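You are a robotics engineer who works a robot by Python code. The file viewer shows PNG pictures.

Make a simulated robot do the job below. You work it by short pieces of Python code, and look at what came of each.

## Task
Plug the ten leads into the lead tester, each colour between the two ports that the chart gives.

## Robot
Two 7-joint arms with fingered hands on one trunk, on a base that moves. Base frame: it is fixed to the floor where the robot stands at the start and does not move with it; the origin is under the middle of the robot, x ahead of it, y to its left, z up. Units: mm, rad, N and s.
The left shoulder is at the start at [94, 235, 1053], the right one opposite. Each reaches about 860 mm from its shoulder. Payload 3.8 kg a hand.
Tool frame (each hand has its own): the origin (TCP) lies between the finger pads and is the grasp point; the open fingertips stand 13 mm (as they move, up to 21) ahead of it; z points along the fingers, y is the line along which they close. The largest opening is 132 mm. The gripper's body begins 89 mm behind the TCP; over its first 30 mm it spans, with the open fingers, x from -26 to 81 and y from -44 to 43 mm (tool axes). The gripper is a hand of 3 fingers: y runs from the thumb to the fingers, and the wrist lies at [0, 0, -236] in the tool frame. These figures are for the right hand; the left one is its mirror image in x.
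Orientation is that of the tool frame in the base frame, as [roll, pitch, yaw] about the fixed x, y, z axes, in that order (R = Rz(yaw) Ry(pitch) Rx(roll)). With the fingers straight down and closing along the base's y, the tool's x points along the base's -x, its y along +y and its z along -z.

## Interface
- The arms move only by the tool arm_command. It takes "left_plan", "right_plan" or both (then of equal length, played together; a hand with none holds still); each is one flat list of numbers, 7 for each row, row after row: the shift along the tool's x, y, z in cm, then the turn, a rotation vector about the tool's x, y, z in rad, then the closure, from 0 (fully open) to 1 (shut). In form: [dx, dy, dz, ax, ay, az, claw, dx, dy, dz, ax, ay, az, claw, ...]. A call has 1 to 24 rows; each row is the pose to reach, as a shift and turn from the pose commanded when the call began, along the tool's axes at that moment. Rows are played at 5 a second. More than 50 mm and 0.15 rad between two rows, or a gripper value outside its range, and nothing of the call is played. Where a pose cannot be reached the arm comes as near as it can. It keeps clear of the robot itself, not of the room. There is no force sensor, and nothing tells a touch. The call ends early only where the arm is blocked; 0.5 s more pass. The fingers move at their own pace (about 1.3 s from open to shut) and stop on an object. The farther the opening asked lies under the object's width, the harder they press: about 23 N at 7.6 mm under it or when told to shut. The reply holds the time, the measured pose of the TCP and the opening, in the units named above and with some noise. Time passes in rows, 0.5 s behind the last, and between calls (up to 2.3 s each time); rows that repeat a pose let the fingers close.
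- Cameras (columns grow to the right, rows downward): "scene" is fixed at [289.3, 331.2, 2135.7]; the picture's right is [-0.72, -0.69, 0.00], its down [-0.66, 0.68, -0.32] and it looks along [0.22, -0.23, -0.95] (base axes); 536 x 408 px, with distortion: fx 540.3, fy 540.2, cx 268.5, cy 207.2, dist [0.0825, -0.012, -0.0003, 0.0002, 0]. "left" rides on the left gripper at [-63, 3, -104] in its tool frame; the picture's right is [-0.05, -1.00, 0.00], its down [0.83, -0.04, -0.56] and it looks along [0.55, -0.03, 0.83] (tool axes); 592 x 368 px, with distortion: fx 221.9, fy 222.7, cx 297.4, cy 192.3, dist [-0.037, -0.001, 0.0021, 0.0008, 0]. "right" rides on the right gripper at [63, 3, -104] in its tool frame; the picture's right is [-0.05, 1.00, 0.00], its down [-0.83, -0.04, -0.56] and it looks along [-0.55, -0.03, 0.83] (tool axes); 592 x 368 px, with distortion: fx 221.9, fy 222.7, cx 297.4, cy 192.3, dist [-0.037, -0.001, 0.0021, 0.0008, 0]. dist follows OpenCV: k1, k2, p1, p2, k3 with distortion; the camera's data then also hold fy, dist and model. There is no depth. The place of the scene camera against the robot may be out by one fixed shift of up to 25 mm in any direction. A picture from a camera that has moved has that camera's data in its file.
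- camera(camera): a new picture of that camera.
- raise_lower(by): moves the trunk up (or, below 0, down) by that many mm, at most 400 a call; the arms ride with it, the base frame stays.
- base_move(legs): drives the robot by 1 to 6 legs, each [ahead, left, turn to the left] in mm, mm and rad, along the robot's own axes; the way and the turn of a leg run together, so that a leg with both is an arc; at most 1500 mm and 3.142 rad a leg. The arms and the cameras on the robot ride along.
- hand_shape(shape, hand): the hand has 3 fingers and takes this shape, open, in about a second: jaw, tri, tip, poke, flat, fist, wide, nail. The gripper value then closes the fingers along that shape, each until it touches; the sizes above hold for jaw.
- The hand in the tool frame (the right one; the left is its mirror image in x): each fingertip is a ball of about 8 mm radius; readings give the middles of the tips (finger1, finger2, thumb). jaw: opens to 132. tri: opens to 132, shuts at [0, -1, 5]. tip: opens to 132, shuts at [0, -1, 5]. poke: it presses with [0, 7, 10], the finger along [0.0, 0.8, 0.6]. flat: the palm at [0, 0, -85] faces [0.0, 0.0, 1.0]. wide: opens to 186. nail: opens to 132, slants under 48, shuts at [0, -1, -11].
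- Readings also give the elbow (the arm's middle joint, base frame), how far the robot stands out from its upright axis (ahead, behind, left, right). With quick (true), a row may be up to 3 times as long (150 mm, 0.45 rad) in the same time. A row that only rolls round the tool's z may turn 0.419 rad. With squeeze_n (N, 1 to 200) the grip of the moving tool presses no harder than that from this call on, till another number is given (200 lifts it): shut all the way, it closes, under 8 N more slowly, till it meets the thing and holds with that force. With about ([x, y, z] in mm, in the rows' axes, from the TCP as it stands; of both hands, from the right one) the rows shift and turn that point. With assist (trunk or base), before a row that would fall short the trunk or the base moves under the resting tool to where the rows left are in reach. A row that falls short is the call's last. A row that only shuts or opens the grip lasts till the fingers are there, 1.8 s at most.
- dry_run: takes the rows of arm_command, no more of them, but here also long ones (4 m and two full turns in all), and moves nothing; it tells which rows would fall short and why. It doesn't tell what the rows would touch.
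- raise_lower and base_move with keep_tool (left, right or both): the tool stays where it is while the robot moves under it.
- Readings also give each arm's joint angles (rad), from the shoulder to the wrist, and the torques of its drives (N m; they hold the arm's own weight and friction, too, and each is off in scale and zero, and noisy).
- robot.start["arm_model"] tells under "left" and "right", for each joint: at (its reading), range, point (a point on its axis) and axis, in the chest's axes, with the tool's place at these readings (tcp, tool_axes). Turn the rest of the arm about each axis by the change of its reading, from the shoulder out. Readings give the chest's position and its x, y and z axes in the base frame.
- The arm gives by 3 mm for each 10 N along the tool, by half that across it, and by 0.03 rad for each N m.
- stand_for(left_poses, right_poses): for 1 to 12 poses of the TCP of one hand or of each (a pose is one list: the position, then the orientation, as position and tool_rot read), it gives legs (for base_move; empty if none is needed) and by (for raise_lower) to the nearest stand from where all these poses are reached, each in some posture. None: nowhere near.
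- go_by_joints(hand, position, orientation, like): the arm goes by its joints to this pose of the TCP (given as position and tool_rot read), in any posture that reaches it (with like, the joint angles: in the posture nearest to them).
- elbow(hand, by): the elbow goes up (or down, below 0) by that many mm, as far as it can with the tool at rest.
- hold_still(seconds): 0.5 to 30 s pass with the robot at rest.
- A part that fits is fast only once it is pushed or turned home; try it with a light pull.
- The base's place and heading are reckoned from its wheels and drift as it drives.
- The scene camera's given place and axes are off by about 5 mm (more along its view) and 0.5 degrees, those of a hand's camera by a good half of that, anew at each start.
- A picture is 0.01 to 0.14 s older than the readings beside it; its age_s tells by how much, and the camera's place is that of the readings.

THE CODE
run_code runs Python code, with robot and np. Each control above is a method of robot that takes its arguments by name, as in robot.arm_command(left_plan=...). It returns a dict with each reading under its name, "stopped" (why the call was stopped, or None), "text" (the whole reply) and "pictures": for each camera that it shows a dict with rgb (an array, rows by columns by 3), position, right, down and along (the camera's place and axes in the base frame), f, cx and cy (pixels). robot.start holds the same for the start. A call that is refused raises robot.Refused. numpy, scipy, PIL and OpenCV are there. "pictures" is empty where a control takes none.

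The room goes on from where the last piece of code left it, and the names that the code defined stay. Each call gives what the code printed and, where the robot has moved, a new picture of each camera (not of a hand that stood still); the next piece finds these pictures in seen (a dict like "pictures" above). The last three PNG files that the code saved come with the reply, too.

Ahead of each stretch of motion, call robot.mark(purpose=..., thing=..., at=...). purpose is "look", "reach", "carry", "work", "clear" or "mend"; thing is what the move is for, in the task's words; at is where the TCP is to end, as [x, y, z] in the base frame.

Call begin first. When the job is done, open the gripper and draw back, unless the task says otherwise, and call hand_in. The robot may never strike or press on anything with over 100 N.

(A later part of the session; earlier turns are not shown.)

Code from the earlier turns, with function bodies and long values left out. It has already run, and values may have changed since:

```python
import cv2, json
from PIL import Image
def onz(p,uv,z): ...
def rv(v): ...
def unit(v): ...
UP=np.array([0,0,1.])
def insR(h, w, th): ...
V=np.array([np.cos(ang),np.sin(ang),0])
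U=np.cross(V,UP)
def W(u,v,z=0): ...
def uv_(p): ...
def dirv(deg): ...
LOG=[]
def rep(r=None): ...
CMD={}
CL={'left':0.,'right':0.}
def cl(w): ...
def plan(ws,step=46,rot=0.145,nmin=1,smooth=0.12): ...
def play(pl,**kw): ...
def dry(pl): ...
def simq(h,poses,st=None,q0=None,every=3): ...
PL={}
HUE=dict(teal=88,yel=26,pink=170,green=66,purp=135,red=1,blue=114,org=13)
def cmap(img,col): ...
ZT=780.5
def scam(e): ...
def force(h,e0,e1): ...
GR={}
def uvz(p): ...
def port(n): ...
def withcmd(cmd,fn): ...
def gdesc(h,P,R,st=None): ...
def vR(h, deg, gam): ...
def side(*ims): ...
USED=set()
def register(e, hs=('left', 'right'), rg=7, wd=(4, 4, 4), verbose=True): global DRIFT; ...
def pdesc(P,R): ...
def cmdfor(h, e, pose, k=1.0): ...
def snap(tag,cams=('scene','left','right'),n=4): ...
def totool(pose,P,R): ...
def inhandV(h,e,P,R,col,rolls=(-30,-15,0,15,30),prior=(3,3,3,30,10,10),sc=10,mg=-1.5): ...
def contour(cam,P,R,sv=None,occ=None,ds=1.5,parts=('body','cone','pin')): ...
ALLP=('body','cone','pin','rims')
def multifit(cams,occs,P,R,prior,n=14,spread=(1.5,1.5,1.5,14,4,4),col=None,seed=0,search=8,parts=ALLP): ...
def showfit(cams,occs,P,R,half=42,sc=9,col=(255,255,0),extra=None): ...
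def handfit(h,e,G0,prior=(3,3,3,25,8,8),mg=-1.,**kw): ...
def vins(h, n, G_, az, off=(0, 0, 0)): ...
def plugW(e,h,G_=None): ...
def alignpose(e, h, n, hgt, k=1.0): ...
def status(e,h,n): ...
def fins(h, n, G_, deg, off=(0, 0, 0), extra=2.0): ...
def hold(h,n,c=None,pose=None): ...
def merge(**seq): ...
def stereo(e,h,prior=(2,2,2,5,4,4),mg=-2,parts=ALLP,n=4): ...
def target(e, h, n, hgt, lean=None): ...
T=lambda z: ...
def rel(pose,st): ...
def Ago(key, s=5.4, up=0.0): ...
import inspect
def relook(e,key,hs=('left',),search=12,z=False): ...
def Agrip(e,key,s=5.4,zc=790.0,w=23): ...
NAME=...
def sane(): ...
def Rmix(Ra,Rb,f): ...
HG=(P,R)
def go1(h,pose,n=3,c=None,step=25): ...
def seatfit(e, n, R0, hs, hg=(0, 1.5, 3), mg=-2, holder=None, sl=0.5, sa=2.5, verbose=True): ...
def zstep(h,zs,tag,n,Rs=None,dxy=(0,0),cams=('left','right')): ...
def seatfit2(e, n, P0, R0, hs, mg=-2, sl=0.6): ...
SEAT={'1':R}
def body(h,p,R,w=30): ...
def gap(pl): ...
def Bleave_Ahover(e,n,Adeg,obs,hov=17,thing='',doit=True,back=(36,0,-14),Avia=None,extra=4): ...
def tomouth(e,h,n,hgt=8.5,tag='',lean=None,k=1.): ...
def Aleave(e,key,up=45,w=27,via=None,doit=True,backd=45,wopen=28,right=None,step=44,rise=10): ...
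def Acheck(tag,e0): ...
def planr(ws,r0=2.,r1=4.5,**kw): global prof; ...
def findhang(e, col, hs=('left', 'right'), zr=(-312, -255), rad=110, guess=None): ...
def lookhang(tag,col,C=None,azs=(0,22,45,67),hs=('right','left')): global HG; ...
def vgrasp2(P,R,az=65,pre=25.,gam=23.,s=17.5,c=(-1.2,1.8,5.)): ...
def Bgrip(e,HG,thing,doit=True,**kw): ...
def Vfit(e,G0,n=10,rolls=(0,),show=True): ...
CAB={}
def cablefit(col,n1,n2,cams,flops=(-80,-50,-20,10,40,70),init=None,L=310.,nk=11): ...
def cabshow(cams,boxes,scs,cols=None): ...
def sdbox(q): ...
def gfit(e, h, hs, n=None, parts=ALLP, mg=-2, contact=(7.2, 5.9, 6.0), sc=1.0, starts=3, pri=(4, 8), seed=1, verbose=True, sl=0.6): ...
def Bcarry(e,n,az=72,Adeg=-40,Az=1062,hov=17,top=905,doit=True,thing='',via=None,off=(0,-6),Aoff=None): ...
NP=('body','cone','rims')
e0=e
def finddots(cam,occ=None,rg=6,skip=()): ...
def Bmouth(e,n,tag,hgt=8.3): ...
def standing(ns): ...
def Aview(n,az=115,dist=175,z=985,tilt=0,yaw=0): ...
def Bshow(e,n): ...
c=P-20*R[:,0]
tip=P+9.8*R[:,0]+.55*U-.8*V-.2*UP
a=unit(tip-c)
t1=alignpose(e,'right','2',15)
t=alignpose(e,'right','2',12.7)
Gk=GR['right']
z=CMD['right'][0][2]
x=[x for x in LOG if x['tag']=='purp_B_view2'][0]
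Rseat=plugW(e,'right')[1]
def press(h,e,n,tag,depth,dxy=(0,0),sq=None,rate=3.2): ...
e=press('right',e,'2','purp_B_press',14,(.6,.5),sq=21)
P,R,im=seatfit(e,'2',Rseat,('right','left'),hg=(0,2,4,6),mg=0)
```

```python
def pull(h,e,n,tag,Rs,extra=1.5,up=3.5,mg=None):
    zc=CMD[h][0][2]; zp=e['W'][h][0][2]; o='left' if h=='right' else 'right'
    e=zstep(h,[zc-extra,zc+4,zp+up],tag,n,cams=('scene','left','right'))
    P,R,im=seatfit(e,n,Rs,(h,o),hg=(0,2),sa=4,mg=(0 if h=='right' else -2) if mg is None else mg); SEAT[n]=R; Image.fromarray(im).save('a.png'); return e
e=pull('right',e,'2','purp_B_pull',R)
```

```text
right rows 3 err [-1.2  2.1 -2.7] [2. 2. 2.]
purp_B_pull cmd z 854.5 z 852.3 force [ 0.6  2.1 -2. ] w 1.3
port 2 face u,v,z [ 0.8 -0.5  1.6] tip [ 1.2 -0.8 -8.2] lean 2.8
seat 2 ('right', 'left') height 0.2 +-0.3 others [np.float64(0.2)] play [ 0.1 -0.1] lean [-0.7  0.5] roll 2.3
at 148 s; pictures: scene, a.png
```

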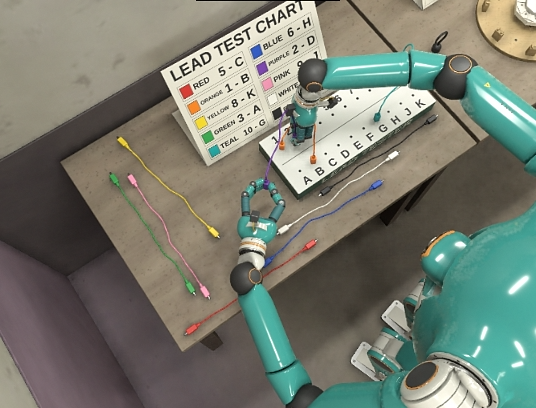

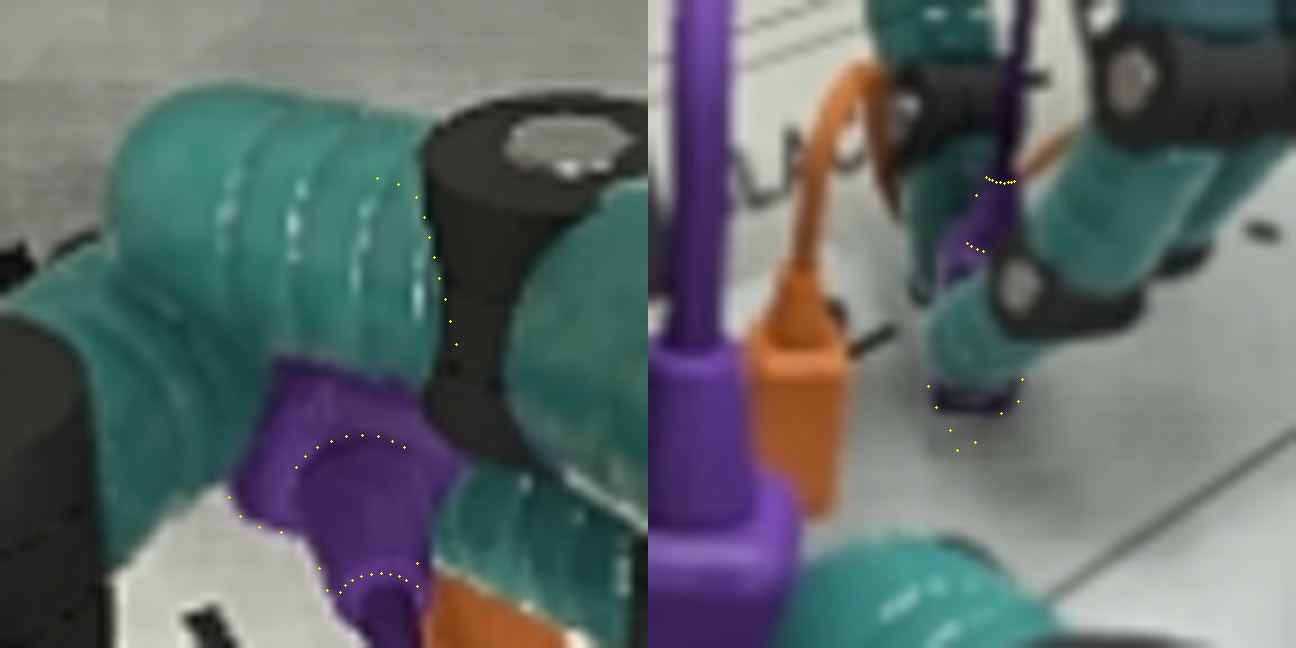

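```python
USED.add('2')
def Bleave_Ahover(e,n,Adeg,obs,Bvia=(),Avia=(),hov=17,thing='',doit=True,extra=4,rise=48,back=12,wo=28,lagA=3,Aup=40):
    p,Rc=CMD['right']; p=p+[0,0,-2.5]; first=[(p,Rc,1.),(p,Rc,cl(wo))]; xh=unit(Rc[:,0]*[1,1,0])
    Ah=cmdfor('left',e,fins('left',n,GR['left'],Adeg,(0,0,hov),extra),k=0); pa,Ra=CMD['left']
    CLs=CL['right']; CL['right']=cl(wo)
    wb=[(p+xh*back+[0,0,rise],Rc,cl(wo))]+[(q,Rmix(Rc,obs[1],(i+1)/(len(Bvia)+1)),cl(32)) for i,q in enumerate(Bvia)]+[(obs[0],obs[1],cl(36))]
    rb=withcmd({'right':(p,Rc)},lambda:plan({'right':wb},step=38,smooth=.09))['right']; CL['right']=CLs
    wa=[(q,Rmix(Ra,Ah[1],(i+1)/(len(Avia)+1))) for i,q in enumerate(Avia)]+[(Ah[0]+[0,0,Aup],Ah[1]),Ah]
    ra=plan({'left':wa},step=38,smooth=.1)['left']
    pl=merge(right=first+rb,left=hold('left',2+lagA)+ra)
    print('gap',gap(pl)); simq('left',pl['left'],every=6); simq('right',pl['right'],every=6)
    print('A',[uvz(x[0]).round().astype(int).tolist() for x in ra]); print('B',[uvz(x[0]).round().astype(int).tolist() for x in rb])
    if dry(pl) and doit:
        robot.mark(purpose='carry',thing=thing,at=[float(x) for x in Ah[0]])
        play(pl,squeeze_n=15); rep()
    return pl
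def Alook(tag,n):
    e=snap(tag); register(e)
    GR['left'],im=handfit('left',e,GR['left'],mg=-2,prior=(2,2,2,6,4,4),spread=(1,1,1,3,2,2),n=6); status(e,'left',n)
    a,b=stereo(e,'left'); status(e,'left',n); print(gdesc('left',*GR['left'],e['st'])); Image.fromarray(side(a,b)).save('a.png'); return e
GR['left'],im=handfit('left',e,GR['left'],mg=-2,prior=(2,2,2,6,4,4),spread=(1,1,1,3,2,2),n=6); print(gdesc('left',*GR['left'],e['st']))
pl=Bleave_Ahover(e,'D',-18,(W(252,-80,918),vR('right',57,30)),Bvia=[W(140,25,935)],Avia=[W(-30,-25,985),W(80,-15,965)],thing='purple lead to port D',doit=False)
```

```text
left gam -87.7 side -1.6 | f1 [-30.3 -10.6   1. ] f2 [ -6.4 -13.    2.6] th [-17.2  14.    2.4] | tip [27.6 -0.5  7.3] {'rms': 0.61, 'n': 147, 'sd': array([0.37, 0.06, 0.5 , 0.59, 0.36, 0.11]), 'score': [0.68, 0.68, 0.67, 0.67], 'tipspread': array([0. , 0. , 0.1, 0.1])}
tilt 2.2 yaw 1.6 roll 3.1 | f1 [-30.3 -10.6   1. ] f2 [ -6.4 -13.    2.6] th [-17.2  14.    2.4] | tip [27.6 -0.5  7.3]
gap [126. 126. 127. 132. 144. 158. 159. 155. 153. 147. 142. 123.  98.  77.  69.  75.  79.]
   left 0 [ 0.62  0.58 -0.26  1.69  1.64 -0.72  0.63] 0.000 [-336. -460.  901.]
   left 6 [ 0.62  0.6  -0.33  1.82  1.42 -0.62  0.89] 0.000 [-338. -461.  902.]
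   left 12 [ 0.5  -0.08 -0.53  1.92  0.04 -0.7   1.55] 0.000 [-124. -464.  842.]
   left 16 [ 0.36 -0.29 -0.51  1.61 -0.27 -0.35  1.59] 0.000 [ -55. -500.  847.]
   right 0 [ 1.59  0.67 -1.27  1.02  1.62 -1.33 -1.92] 0.000 [ 303. -103. 1121.]
   right 6 [ 1.52  1.17 -1.17  1.72  1.61 -1.23 -1.58] 0.000 [ 454. -137. 1165.]
   right 12 [ 1.16  1.84 -1.15  2.37  1.45 -0.68 -1.36] 0.000 [ 590. -287. 1233.]
   right 16 [ 1.16  1.84 -1.15  2.37  1.45 -0.68 -1.36] 0.000 [ 590. -287. 1233.]
A [[-117, -8, 927], [-95, -13, 941], [-67, -18, 960], [-38, -23, 977], [-6, -23, 980], [28, -20, 975], [61, -17, 968], [88, -11, 951], [106, -4, 924], [117, 1, 893], [119, 1, 872], [119, 1, 866]]
B [[45, 90, 861], [51, 88, 886], [71, 75, 907], [99, 55, 918], [126, 35, 929], [153, 13, 933], [179, -12, 929], [205, -36, 925], [231, -60, 921], [247, -75, 919], [252, -80, 918]]
dry 17 rows: every row is in reach
at 148 s; pictures: scene
```

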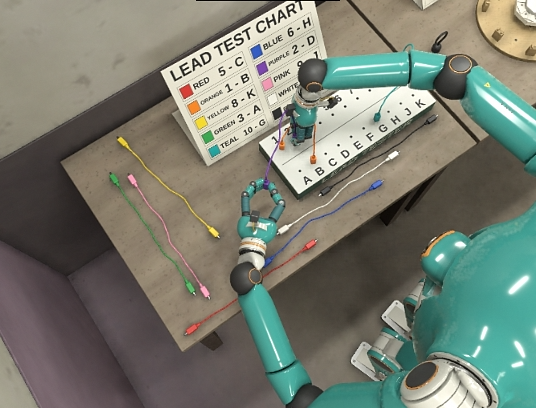

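```python
robot.mark(purpose='carry',thing='purple lead to port D',at=[float(x) for x in pl['left'][-1][0]])
play(pl,squeeze_n=15); rep()
e=Alook('purp_A_hover','D'); e0=e
```

```text
right rows 17 err [ 0.  -1.7 -1.2] [2. 6. 4.]
left rows 17 err [ 0.2  0.2 -0.4] [-1. -4.  1.]
left uvz [118.5   1.6 865.1] w 11.4 q [ 0.46 -0.14 -0.65  1.61 -0.55 -0.43  2.07] elb [-100. -478.  842.]
right uvz [253.7 -79.6 916.8] w 34.9 q [ 1.13  1.84 -1.13  2.37  1.46 -0.67 -1.38] elb [ 588. -288. 1234.]
base uv [  89. -538.] hd 15.1 chest [69.4, -100.3, 1155.5] out [533.0, 280.0, 311.0, 624.0]
drift [-2.33 -2.49 -2.34]
  left ['5', '6', '7', '8', '9', 'A', 'D', 'F', 'H', 'J', 'K'] corr [ 0.2 -0.2  0.2  1.5 -0.5 -0.4] res [0.  0.1 0.1 0.1 0.1 0.1 0.2 0.3 0.1 0.  0.1]
  right ['3', '7', '8', '9', 'D', 'E', 'F', 'H', 'J', 'K'] corr [-0.3  0.2 -0.3  0.4  1.5  0.8] res [0.  0.1 0.  0.1 0.1 0.1 0.  0.1 0.  0.1]
left gam -87.0 side -2.0 | f1 [-32.1 -10.7   2.5] f2 [ -7.9 -12.2   4.1] th [-19.1  15.4   4.5] | tip [29.2 -0.9  9.6] {'rms': 0.57, 'n': 147, 'sd': array([0.44, 0.05, 0.59, 0.58, 0.36, 0.12]), 'score': [0.7, 0.7, 0.69, 0.69], 'tipspread': array([0. , 0.1, 0.3, 0.5])}
port D face u,v,z [ 1.9  2.2 15.3] tip [1.8 1.7 5.5] lean 3.1
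{'rms': 0.55, 'n': 193, 'sd': array([0.12, 0.05, 0.14, 0.52, 0.2 , 0.11]), 'score': [0.75, 0.75, 0.74, 0.74], 'tipspread': array([0. , 0.1, 0. , 0. ])}
port D face u,v,z [ 2.   2.3 15.2] tip [1.9 1.8 5.4] lean 2.8
tilt 3.3 yaw 2.2 roll 3.0 | f1 [-32.2 -10.6   2.7] f2 [ -8.  -12.1   4.4] th [-19.1  15.4   4.2] | tip [29.3 -1.   9.8]
at 153 s; pictures: scene, right, left, a.png
```

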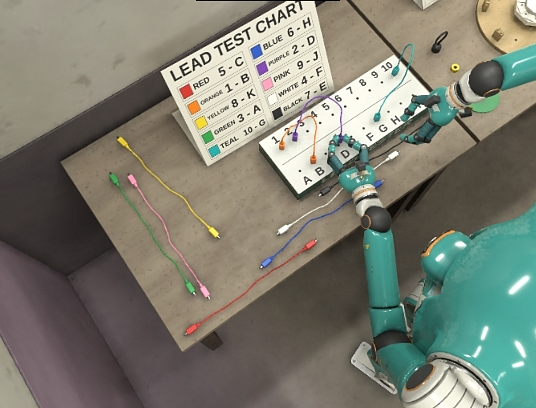

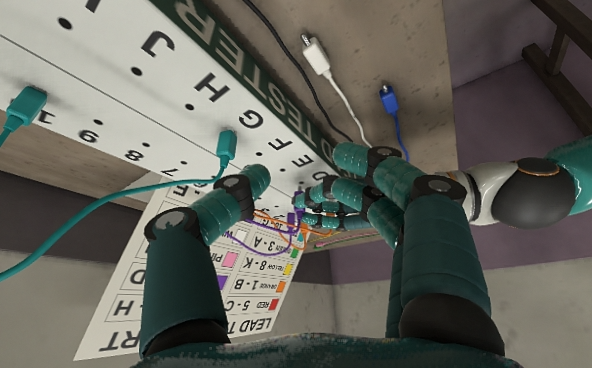

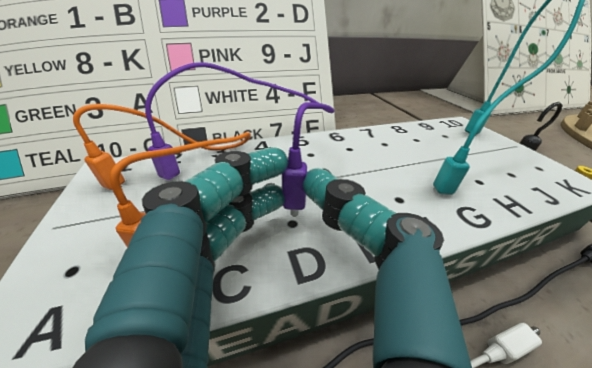

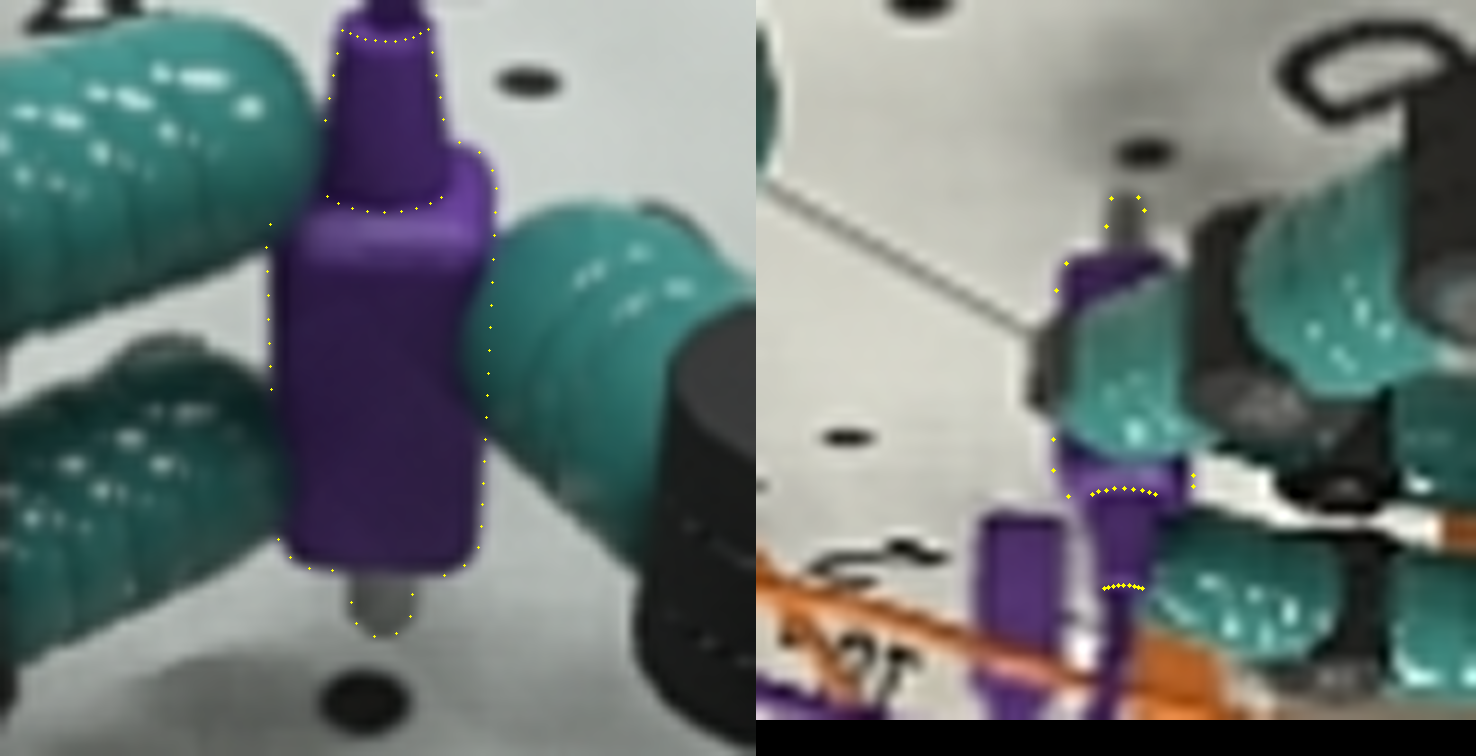

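```python
def offs(e,h,n):
    P,R=plugW(e,h); d=P+9.8*R[:,0]-port(n); return np.array([d@U,d@V,d[2]]),P[2]-port(n)[2]
e=tomouth(e,'left','D',hgt=11,tag='purp_A_mouth')
a,b=stereo(e,'left',prior=(1,1,1,2,2,2),n=2); status(e,'left','D'); Image.fromarray(side(a,b)).save('b.png')
o,hg=offs(e,'left','D')
if np.hypot(o[0],o[1])<1.1:
    e0=e; Rseat=plugW(e,'left')[1]
    e=press('left',e,'D','purp_A_press',hg+7,(-o[0]*.6,-o[1]*.6))
    P,R,im=seatfit(e,'D',Rseat,('left','right'),hg=(0,2,4,6),sa=5); Image.fromarray(im).save('a.png'); print(gdesc('left',*totool(e['W']['left'],P,R),e['st']))
```

```text
left rows 2 err [1.1 1.3 1. ] [ 0. -3. -0.]
force [-2.5  1.5  0.7]
port D face u,v,z [-0.4  0.2 11.3] tip [-0.4 -0.3  1.5] lean 2.8
{'rms': 0.59, 'n': 196, 'sd': array([0.12, 0.06, 0.14, 0.51, 0.21, 0.12]), 'score': [0.71, 0.71], 'tipspread': array([0., 0.])}
port D face u,v,z [-0.3  0.2 11.2] tip [-0.4 -0.3  1.4] lean 3.2
left rows 6 err [-0.7 -0.1  7.2] [ -8. -15.  -3.]
purp_A_press cmd z 843.1 z 849.5 force [-0.5  1.1 10. ] [[-12.1, 11.3, 5.3], [12.2, 12.0, 5.1], [-0.4, -13.0, 2.9]]
port D face u,v,z [ 0.7  0.2 -1. ] tip [  0.6  -0.2 -10.7] lean 2.4
seat D ('left', 'right') height 0.1 +-0.2 others [np.float64(0.1), np.float64(0.1), np.float64(4.1)] play [-0.   0.2] lean [1.5 1.6] roll -0.1
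tilt 3.2 yaw 1.1 roll 3.2 | f1 [-31.  -10.6   2.6] f2 [ -6.8 -11.6   4.2] th [-19.   13.7   4.3] | tip [28.3 -0.2  9.5]
at 155 s; pictures: scene, left, b.png, a.png
```

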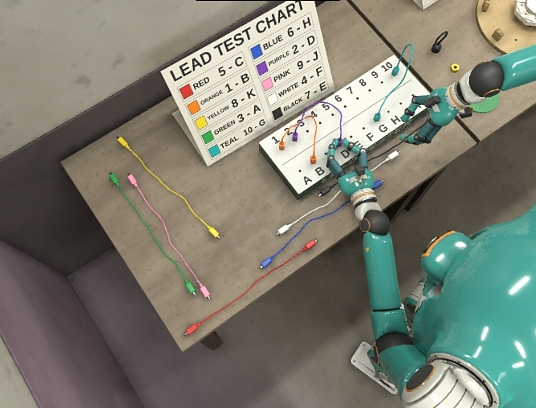

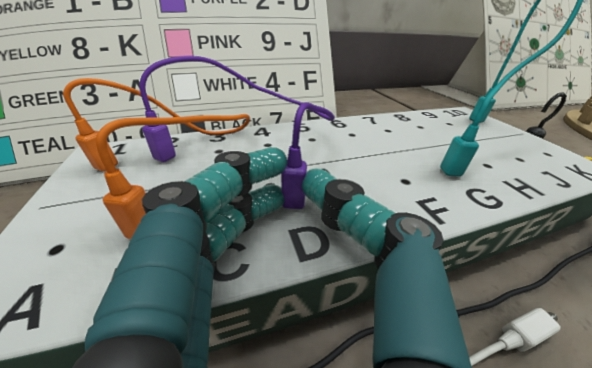

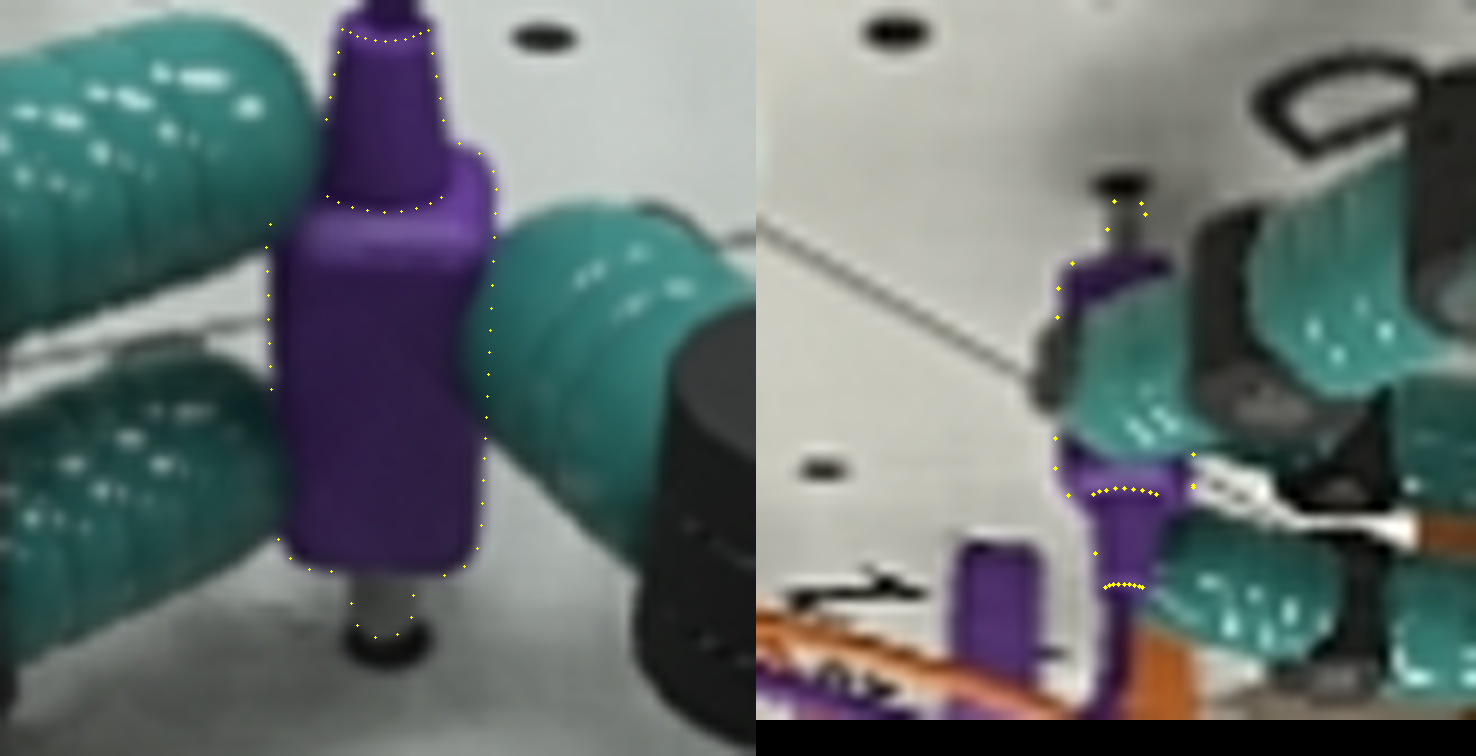

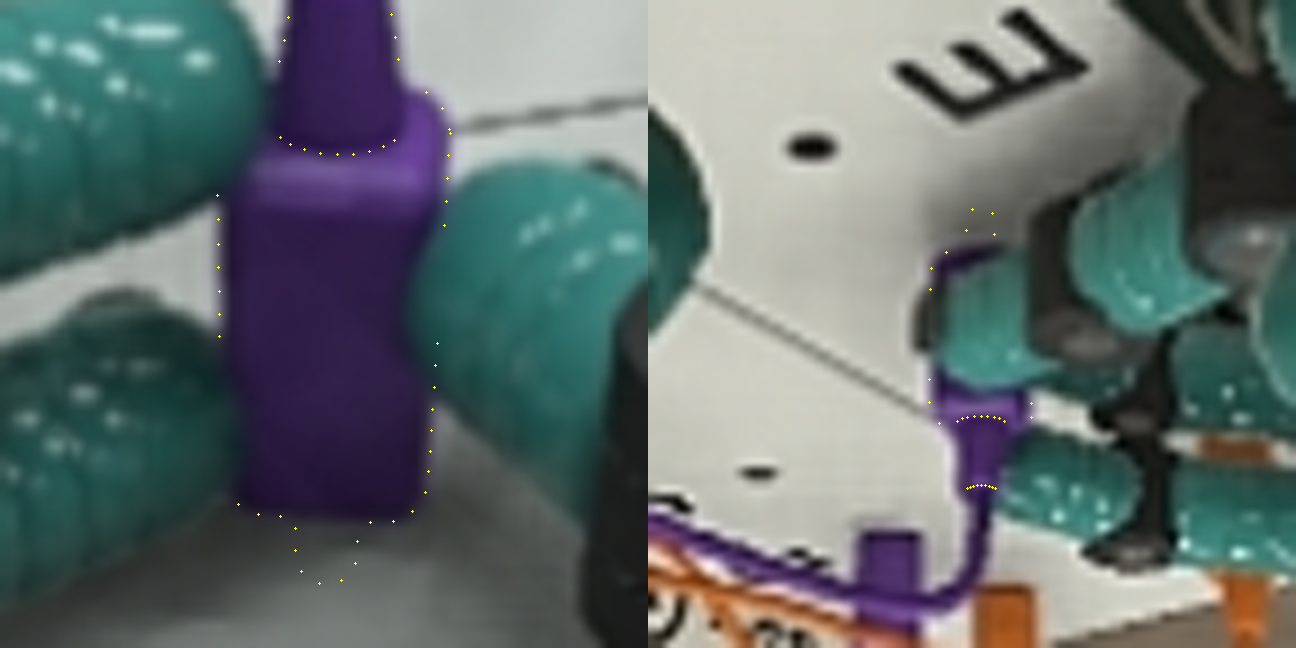

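```python
def pull(h,e,n,tag,Rs,extra=0,up=3.3,mg=None):
    zc=CMD[h][0][2]; zp=e['W'][h][0][2]; o='left' if h=='right' else 'right'
    e=zstep(h,([zc-extra] if extra else [])+[zc+4.5,zp+up],tag,n,cams=('scene','left','right'))
    P,R,im=seatfit(e,n,Rs,(h,o),hg=(0,2),sa=4,mg=(0 if h=='right' else -2) if mg is None else mg); SEAT[n]=R; Image.fromarray(im).save('a.png')
    e['hgt']=P[2]-port(n)[2]; return e
e=pull('left',e,'D','purp_A_pull',R,up=3.0)
if e['hgt']<.7:
    USED.add('D')
    pl=Aleave(e,'green_n',backd=55,via=[(.10,W(40,-95,900)),(.52,W(-230,-100,905))])
    e=snap('green_pre'); register(e)
    im=relook(e,'green_n'); Image.fromarray(im).save('a.png')
```

```text
left rows 2 err [-1.7 -1.3 -2.7] [ 2. -1.  1.]
purp_A_pull cmd z 852.5 z 850.5 force [ 0.9 -2.3 -3.8] w 11.0
port D face u,v,z [ 0.3 -0.4 -0. ] tip [ 0.2 -1.  -9.8] lean 3.3
seat D ('left', 'right') height 0.0 +-0.3 others [np.float64(0.1)] play [0.  0.3] lean [0.5 0.2] roll 1.0
gap 86.0
   left 0 [ 0.45 -0.13 -0.65  1.58 -0.59 -0.39  2.11] 0.000 [-104. -481.  841.]
   left 3 [ 0.37 -0.04 -0.71  1.77 -0.54 -0.49  2.08] 0.000 [-126. -510.  832.]
   left 6 [ 0.38  0.22 -0.67  2.25 -0.17 -1.03  1.96] 0.000 [-212. -519.  835.]
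   left 9 [ 0.51  0.46 -0.33  2.33  0.35 -1.43  1.92] 0.000 [-296. -485.  869.]
   left 12 [ 0.67  0.65 -0.1   2.11  0.74 -1.7   1.84] 0.000 [-357. -452.  922.]
   left 15 [ 0.92  0.75 -0.16  1.61  0.84 -1.89  1.71] 0.000 [-379. -393.  985.]
   left 18 [ 1.12  0.74 -0.31  1.1   0.79 -1.88  1.52] 0.000 [-369. -347. 1025.]
   left 19 [ 1.12  0.73 -0.31  1.08  0.78 -1.86  1.51] 0.000 [-367. -347. 1024.]
[[117.0, -0.0, 850.0], [117.0, -0.0, 850.0], [114.0, -10.0, 853.0], [102.0, -38.0, 863.0], [77.0, -68.0, 879.0], [43.0, -87.0, 894.0], [3.0, -95.0, 900.0], [-41.0, -96.0, 901.0], [-85.0, -97.0, 902.0], [-128.0, -98.0, 903.0], [-172.0, -99.0, 904.0], [-215.0, -99.0, 904.0], [-252.0, -96.0, 901.0], [-286.0, -90.0, 896.0], [-319.0, -84.0, 891.0], [-352.0, -79.0, 886.0], [-384.0, -73.0, 880.0], [-410.0, -68.0, 866.0], [-417.0, -67.0, 847.0], [-418.0, -67.0, 840.0]]
dry 20 rows: every row is in reach
left rows 20 err [0.2 0.5 1.3] [-1.  1. -2.]
left uvz [-418.5  -66.8  841.5] w 26.8 q [ 1.16  0.82 -0.49  1.08  0.95 -1.79  1.57] elb [-387. -354. 1042.]
right uvz [253.6 -81.  917.1] w 34.9 q [ 1.13  1.84 -1.13  2.37  1.46 -0.67 -1.38] elb [ 590. -288. 1235.]
base uv [  89. -539.] hd 15.1 chest [69.0, -101.1, 1156.1] out [677.0, 280.0, 484.0, 624.0]
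drift [-2.15 -2.48 -0.55]
  left [] corr [ 0.  0.  0.  0. -0. -0.] res [0.]
  right ['3', '7', '8', '9', 'A', 'C', 'E', 'F', 'H', 'J', 'K'] corr [-0.  -0.   0.6  1.   0.3  0.3] res [0.1 0.1 0.1 0.1 0.2 0.  0.1 0.  0.1 0.  0.1]
green_n [-404.7  -89.8] 181.4 {'rms': 0.72, 'n': 109, 'sd': array([0.21, 0.21, 0.26])} in tool [ 18.2 -13.9  53.6]
at 161 s; pictures: scene, left, a.png
```

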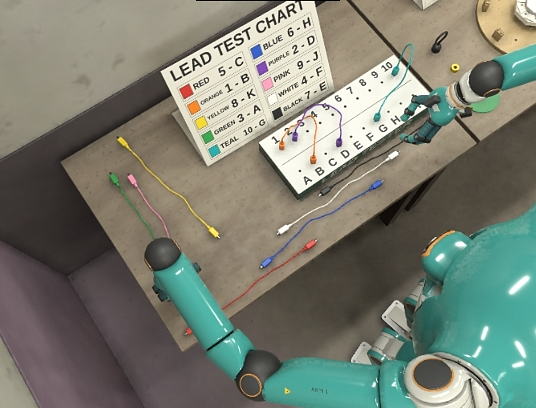

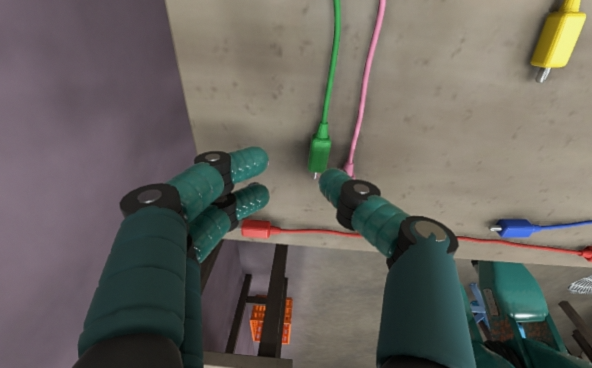

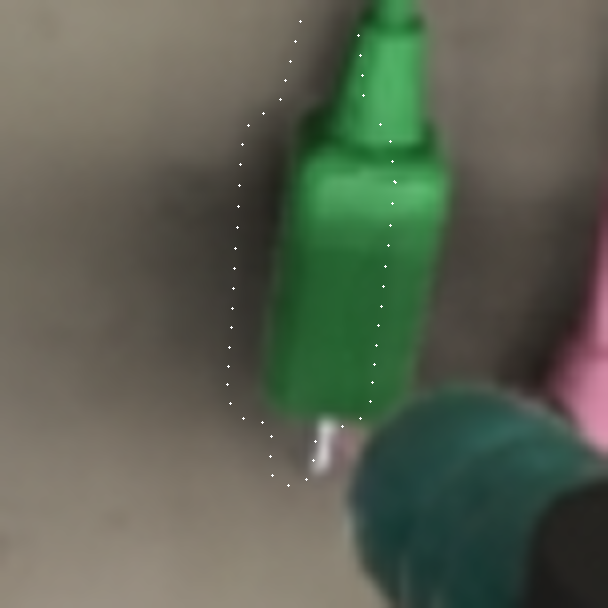

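```python
PL['green_n'][:2]+=(4*U)[:2]
im=relook(e,'green_n',search=8)
cam=e['cam']['left']; m=cmap(cam['rgb'],'pink')
for row in range(60,176,8):
    xs=np.nonzero(m[row,335:400]>.3)[0]+335
    if len(xs): print(row,xs.min(),xs.max(),uv_(onz(cam,(xs.mean(),row),ZT+4)[0]).round(1),uv_(onz(cam,(xs.mean(),row),ZT+7)[0]).round(1))
Image.fromarray(side(im,cv2.resize(cam['rgb'][80:200,290:400],None,fx=6,fy=6,interpolation=cv2.INTER_CUBIC))).save('a.png')
g=Ago('green_n'); print(uvz(g[0]),uvz(g[0]+g[1]@[0,-16,4]))
print(uv_(PL['pink_n']))
```

```text
green_n [-401.3  -89.1] 178.2 {'rms': 0.57, 'n': 106, 'sd': array([0.16, 0.11, 0.16])} in tool [ 17.5 -17.3  53.4]
60 366 371 [-377.9  -12.1] [-378.6  -11.9]
68 364 369 [-378.1  -16.5] [-378.7  -16.2]
76 363 368 [-377.6  -21. ] [-378.3  -20.6]
84 362 366 [-377.5  -25.7] [-378.2  -25.2]
92 361 366 [-376.7  -30.4] [-377.4  -29.8]
100 360 365 [-376.3  -35.4] [-377.   -34.7]
108 358 363 [-376.4  -40.6] [-377.1  -39.8]
116 357 362 [-375.9  -46. ] [-376.6  -45.1]
124 355 360 [-376.1  -51.7] [-376.8  -50.7]
132 353 358 [-376.2  -57.6] [-377.   -56.4]
140 351 357 [-376.   -63.7] [-376.8  -62.4]
148 349 354 [-376.6  -70.1] [-377.3  -68.8]
156 348 353 [-376.   -76.8] [-376.7  -75.3]
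164 344 353 [-376.2  -83.8] [-376.9  -82.2]
172 347 353 [-373.5  -90.9] [-374.3  -89.1]
[-401.49  -71.42  795.2 ] [-385.74  -72.18  790.37]
[-378.26 -117.79]
at 161 s; pictures: a.png
```

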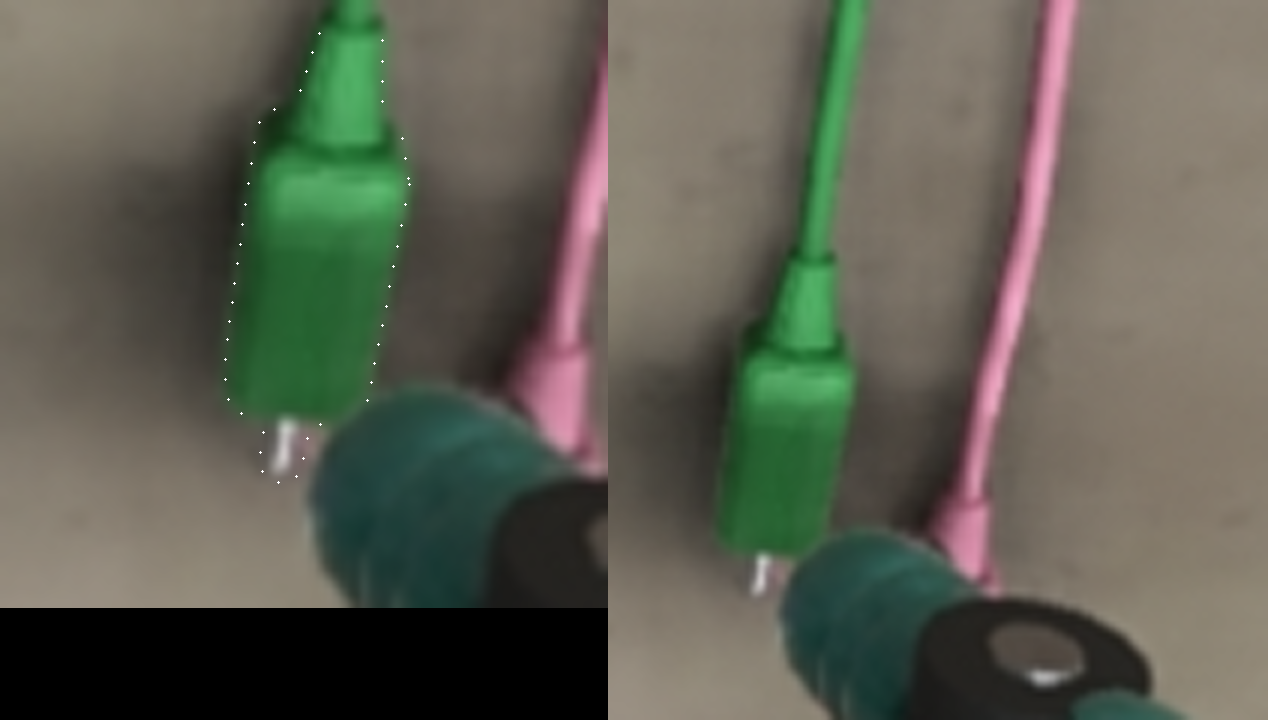

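```python
def Agrip(e,key,s=5.4,zc=790.0,w=23,dy=0.):
    g=cmdfor('left',e,Ago(key,s)); p=g[0]+g[1][:,1]*dy*[1,1,0]
    pl=plan({'left':[(p+[0,0,24],g[1],cl(w)),(p+[0,0,6],g[1],cl(w))]},step=24,nmin=3)
    pp=p.copy(); pp[2]=zc
    pl['left']+=[(p-[0,0,1.5],g[1],cl(w)),(pp,g[1],cl(w)),(pp,g[1],1.0)]
    robot.mark(purpose='reach',thing=NAME[key.split('_')[0]]+' lead',at=[float(x) for x in p])
    return play(pl,squeeze_n=15)
e0=e
r=Agrip(e,'green_n',w=19,dy=3.6,s=5.2); rep()
e=Acheck('green_grip',e0)
```

```text
left rows 6 err [-0.3 -2.6  2.1] [-3. -4. -2.]
left uvz [-404.5  -69.3  792.1] w 16.9 q [ 1.09  0.77 -0.51  1.07  0.92 -1.7   1.55] elb [-374. -358. 1018.]
right uvz [252.8 -81.  916.8] w 34.9 q [ 1.13  1.83 -1.13  2.37  1.46 -0.67 -1.38] elb [ 590. -290. 1231.]
base uv [  89. -539.] hd 15.1 chest [68.0, -102.1, 1154.4] out [671.0, 280.0, 476.0, 625.0]
force [-1.3 -0.4  7.3]
left gam -86.8 side -1.2 | f1 [-30.4 -11.1   1.6] f2 [ -6.  -11.8   2.9] th [-18.5  13.4   3.2] | tip [27.9  1.7  7.3] {'rms': 0.66, 'n': 137, 'sd': array([0.48, 0.07, 0.63, 0.62, 0.36, 0.12]), 'score': [0.63, 0.63, 0.62, 0.62], 'tipspread': array([0. , 1.1, 0.8, 0.2])}
tilt 3.2 yaw 1.2 roll 2.7 | f1 [-30.4 -11.1   1.6] f2 [ -6.  -11.8   2.9] th [-18.5  13.4   3.2] | tip [27.9  1.7  7.3] [18.1  1.9  6.7] [[-12.0, 13.7, 4.0], [12.5, 13.9, 4.1], [-0.5, -11.0, 1.8]]
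at 163 s; pictures: scene, left, a.png
```

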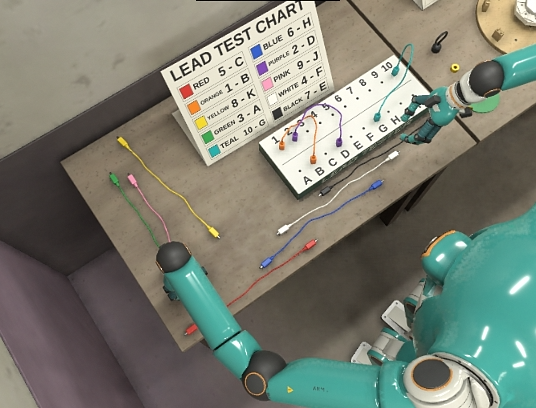

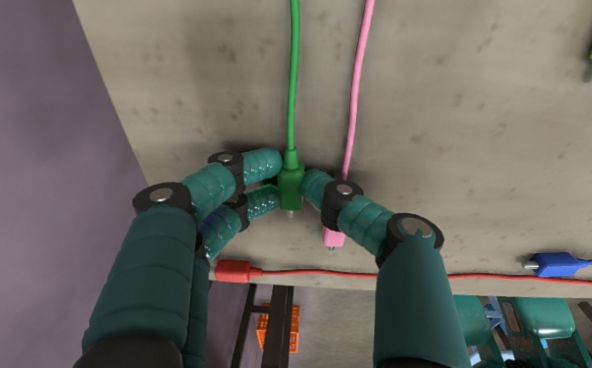

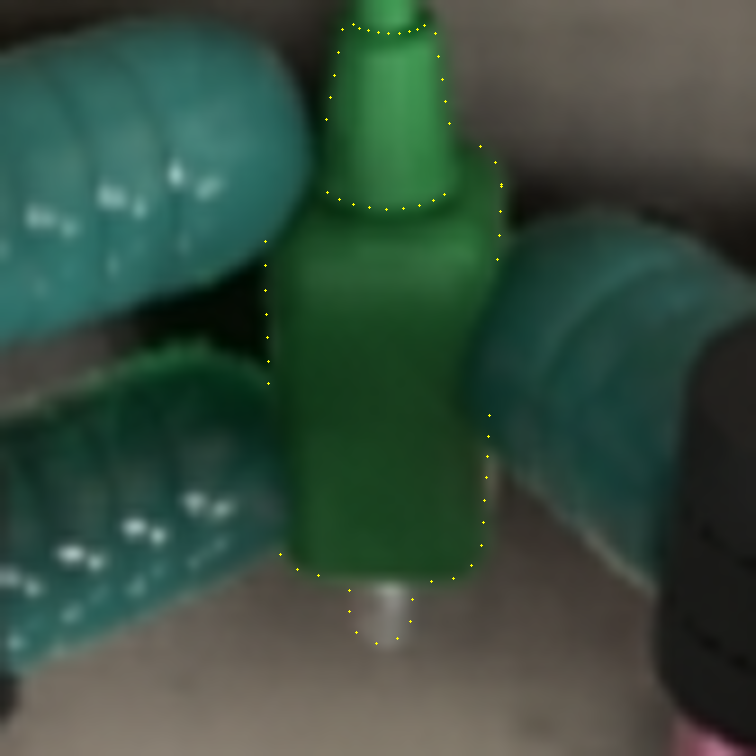

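```python
def Alift_v(u0,hang,Adeg,Bwait,thing,v1=-45,doit=True,mid=None):
    # for leads that lie from front to back
    p0,R0c=CMD['left']; v0=uv_(p0)[1]; Rend=insR('left',dirv(Adeg),np.radians(8)); Rmid=insR('left',dirv(-8),np.radians(30))
    pe=W(hang[0],hang[1],1152)-45*dirv(Adeg)
    wl=[(p0+[0,0,26],R0c),(W(u0-4,v0+(v1-v0)*.5,930),Rmix(R0c,Rmid,.4)),(W(u0-4,v1,1095),Rmid),(W(u0+36,v1-10,1150),insR('left',dirv(-22),np.radians(20))),
        (W(u0*.5+uv_(pe)[0]*.5,-80,1158) if mid is None else mid,insR('left',dirv(Adeg*.7),np.radians(10))),(pe,Rend)]
    ra=planr({'left':wl},step=48,rot=.148,smooth=.1)['left']; rb=plan({'right':[Bwait]},nmin=7)['right']
    pl=merge(left=ra,right=hold('right',max(0,len(ra)-len(rb)-2))+rb)
    print(len(ra),'gap',gap(pl).min()); simq('left',pl['left'],every=4); simq('right',pl['right'],every=30)
    if dry(pl) and doit:
        robot.mark(purpose='carry',thing=thing,at=[float(x) for x in pe]); play(pl); rep()
    return pl
pl=Alift_v(-404,(60,-72),-85,(W(138,-98,895),vR('right',70,26),cl(36)),'green lead',v1=-25,doit=False)
print([uvz(x[0]).round().astype(int).tolist() for x in pl['left']])
```

```text
23 gap 161.0
   left 0 [ 1.09  0.78 -0.5   1.09  0.92 -1.71  1.55] 0.000 [-376. -360. 1022.]
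   left 4 [ 0.96  0.98 -0.21  1.55  1.05 -1.6   1.62] 0.000 [-423. -420. 1037.]
   left 8 [ 0.81  1.01  0.12  1.76  1.17 -1.3   1.54] 0.000 [-436. -459. 1027.]
   left 12 [ 0.82  0.9   0.26  1.78  1.56 -1.26  1.21] 0.000 [-420. -444. 1006.]
   left 16 [ 0.93  0.69  0.14  1.8   1.82 -1.35  1.  ] 0.000 [-372. -390.  981.]
   left 20 [ 1.11  0.45 -0.11  1.69  1.84 -1.36  0.91] 0.000 [-296. -319.  983.]
   left 22 [ 1.14  0.41 -0.14  1.66  1.84 -1.36  0.89] 0.000 [-283. -310.  986.]
   right 0 [ 1.14  1.83 -1.13  2.37  1.45 -0.68 -1.36] 0.000 [ 590. -287. 1231.]
   right 22 [ 1.27  1.39 -1.13  2.3   1.31 -0.98 -1.26] 0.000 [ 525. -188. 1156.]
dry 23 rows: every row is in reach
[[-407, -69, 800], [-407, -65, 830], [-408, -59, 868], [-408, -53, 905], [-408, -46, 940], [-408, -41, 976], [-408, -36, 1011], [-407, -32, 1046], [-404, -29, 1079], [-393, -30, 1108], [-374, -34, 1132], [-347, -40, 1146], [-314, -49, 1152], [-278, -58, 1154], [-242, -67, 1156], [-203, -74, 1157], [-161, -78, 1157], [-115, -78, 1156], [-68, -78, 1154], [-32, -77, 1153], [-6, -76, 1153], [10, -76, 1152], [15, -76, 1152]]
at 163 s; pictures: scene
```

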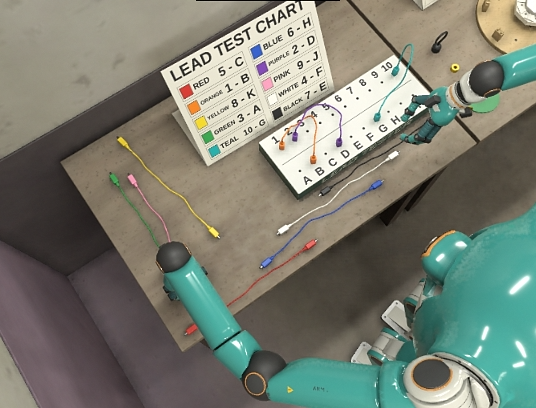

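```python
def Alift_v(u0,hang,Adeg,Bwait,thing,v1=-45,doit=True,mid=None,du=-8):
    p0,R0c=CMD['left']; v0=uv_(p0)[1]; Rend=insR('left',dirv(Adeg),np.radians(8)); Rmid=insR('left',dirv(-8),np.radians(27))
    pe=W(hang[0],hang[1],1152)-45*dirv(Adeg)
    wl=[(p0+[0,0,26],R0c),(W(u0+du,v0+(v1-v0)*.5,940),Rmix(R0c,Rmid,.4)),(W(u0+du,v1,1125),Rmid),(W(u0+30,v1-10,1170),insR('left',dirv(-20),np.radians(20))),
        (W(u0*.5+uv_(pe)[0]*.5,-80,1166) if mid is None else mid,insR('left',dirv(Adeg*.7),np.radians(10))),(pe,Rend)]
    ra=planr({'left':wl},step=48,rot=.148,smooth=.1)['left']; rb=plan({'right':[Bwait]},nmin=7)['right']
    pl=merge(left=ra,right=hold('right',max(0,len(ra)-len(rb)-2))+rb)
    print(len(ra),'gap',gap(pl).min()); simq('left',pl['left'],every=8); simq('right',pl['right'],every=30)
    if dry(pl) and doit:
        robot.mark(purpose='carry',thing=thing,at=[float(x) for x in pe]); play(pl); rep()
    return pl
pl=Alift_v(-404,(60,-72),-85,(W(138,-98,895),vR('right',70,26),cl(36)),'green lead',v1=-25)
```

```text
23 gap 161.0
   left 0 [ 1.09  0.78 -0.5   1.09  0.92 -1.71  1.55] 0.000 [-376. -360. 1022.]
   left 8 [ 0.84  1.02  0.14  1.75  1.17 -1.32  1.55] 0.000 [-438. -455. 1035.]
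   left 16 [ 0.94  0.69  0.15  1.79  1.82 -1.36  1.02] 0.000 [-371. -386.  984.]
   left 22 [ 1.14  0.4  -0.13  1.66  1.83 -1.37  0.89] 0.000 [-281. -310.  985.]
   right 0 [ 1.14  1.83 -1.13  2.37  1.45 -0.68 -1.36] 0.000 [ 590. -287. 1231.]
   right 22 [ 1.27  1.39 -1.13  2.3   1.31 -0.98 -1.26] 0.000 [ 525. -188. 1156.]
dry 23 rows: every row is in reach
left rows 23 err [-0.9 -0.7 -1.7] [ 5. -3.  3.]
right rows 23 err [-0.7  0.6 -0.2] [ 2. -2.  3.]
left uvz [  16.1  -76.7 1150.3] w 14.3 q [ 1.13  0.41 -0.15  1.67  1.83 -1.36  0.89] elb [-285. -309.  984.]
right uvz [137.5 -98.8 894.8] w 34.8 q [ 1.3   1.4  -1.18  2.31  1.3  -0.96 -1.25] elb [ 526. -184. 1163.]
base uv [  89. -538.] hd 15.1 chest [68.5, -101.6, 1154.5] out [560.0, 280.0, 370.0, 578.0]
at 168 s; pictures: scene, right, left
```

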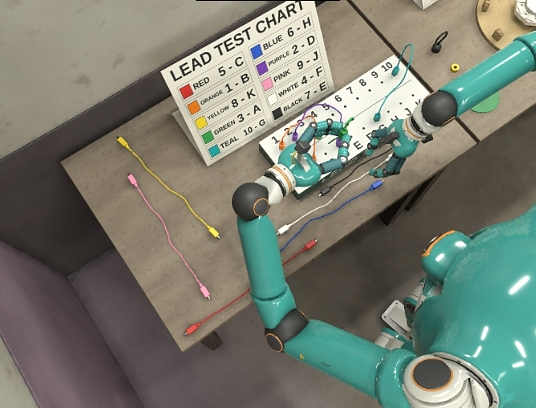

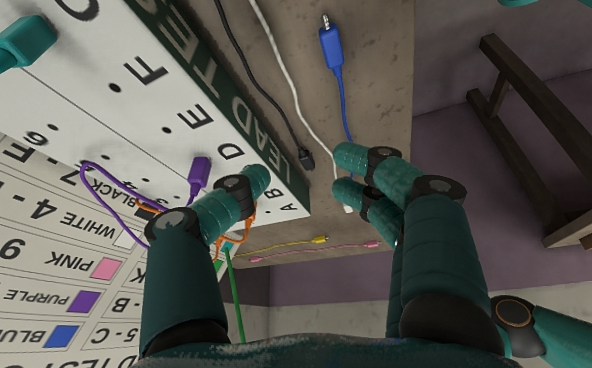

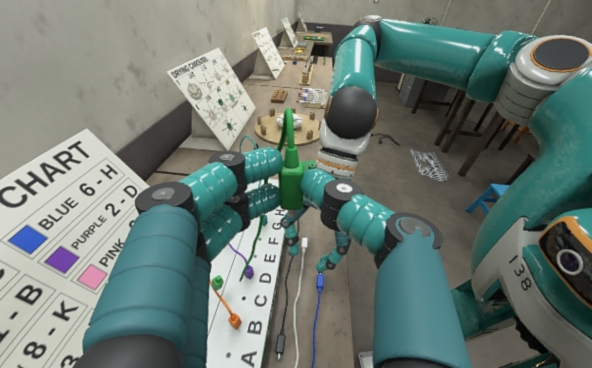

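```python
e=lookhang('green_hang','green')
L={x['tag']:x for x in LOG}; ep=L['purp_A_pull']; eg=L['green_grip']
cams=[scam(eg),e['cam']['right'],e['cam']['left'],ep['cam']['left']]
cablefit('purp','2','D',cams); cablefit('org','1','B',cams,flops=(),init=CAB['org'])
Image.fromarray(cabshow(cams,[(250,70,400,200),(20,100,300,300),(130,190,330,368),(40,30,390,220)],[3,2,2,2])).save('b.png')
```

```text
hang guess [ 60. -95. 872.] score 0.81
face [ 59.9 -94.8 856.5] lean 5.4 to 148, face az 8.7 {'rms': 0.5, 'n': 111, 'sd': array([0.23, 0.27, 0.14, 1.02, 0.41, 0.76])}
purp cost 446 [[39, 85, 868], [49, 63, 893], [66, 31, 904], [81, 2, 923], [89, -18, 944], [78, -19, 967], [88, -34, 953], [87, -15, 922], [110, -4, 897], [122, 5, 868]]
org cost 236 [[-4, 86, 868], [12, 91, 889], [40, 105, 870], [66, 113, 847], [99, 115, 845], [106, 88, 855], [87, 62, 866], [66, 41, 880], [49, 20, 891], [38, 5, 868]]
at 170 s; pictures: a.png
```

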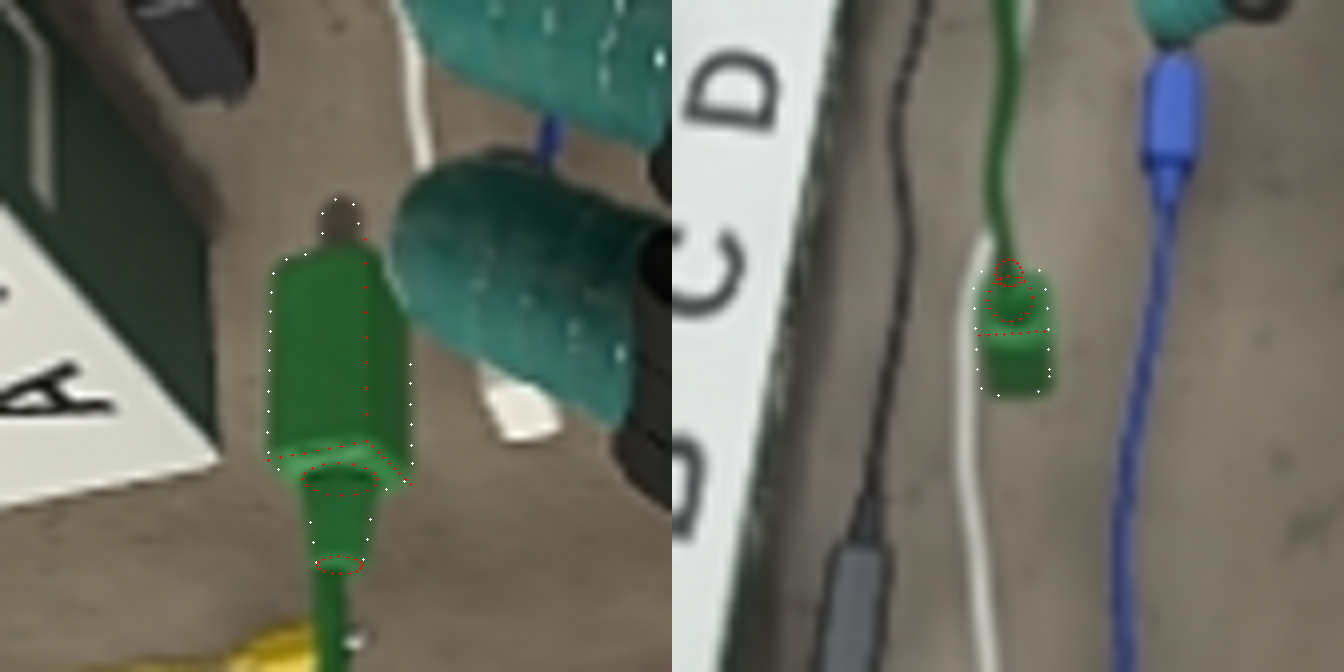

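```python
print(HUE)
Hprev=HG
e=lookhang('green_hang2','green'); print('moved',np.linalg.norm(HG[0]-Hprev[0]).round(1))
_cmap=cmap
def cmap2(img,col):
    if col in('white','black'): return _cmap(img,col)
    hsv=cv2.cvtColor(img,cv2.COLOR_RGB2HSV).astype(float); dh=np.abs((hsv[...,0]-HUE[col]+90)%180-90)
    return np.clip((14-dh)/4,0,1)*np.clip((hsv[...,1]-(35 if col in('pink','purp','blue') else 75))/20,0,1)
src=inspect.getsource(cablefit).replace("cmap(c['rgb'],col)","cmap2(c['rgb'],col)"); exec(src)
cams=[scam(eg),e['cam']['right'],e['cam']['left'],ep['cam']['left']]
cablefit('purp','2','D',cams,flops=(40,60,80,100))
Image.fromarray(cabshow(cams,[(250,70,400,200),(20,120,260,280),(130,190,330,368),(40,30,390,220)],[3,2,2,1])).save('b.png')
```

```text
{'teal': 88, 'yel': 26, 'pink': 170, 'green': 66, 'purp': 135, 'red': 1, 'blue': 114, 'org': 13}
hang guess [ 60. -77. 869.] score 0.82
face [ 60.1 -77.6 854.8] lean 3.2 to -151, face az 11.4 {'rms': 0.47, 'n': 126, 'sd': array([0.18, 0.2 , 0.13, 1.2 , 0.36, 0.57])}
moved 17.2
purp cost 194 [[39, 85, 868], [58, 95, 895], [90, 110, 888], [117, 120, 869], [147, 118, 854], [171, 95, 848], [174, 64, 854], [154, 45, 870], [135, 23, 883], [122, 5, 868]]
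at 172 s; pictures: a.png, b.png
```

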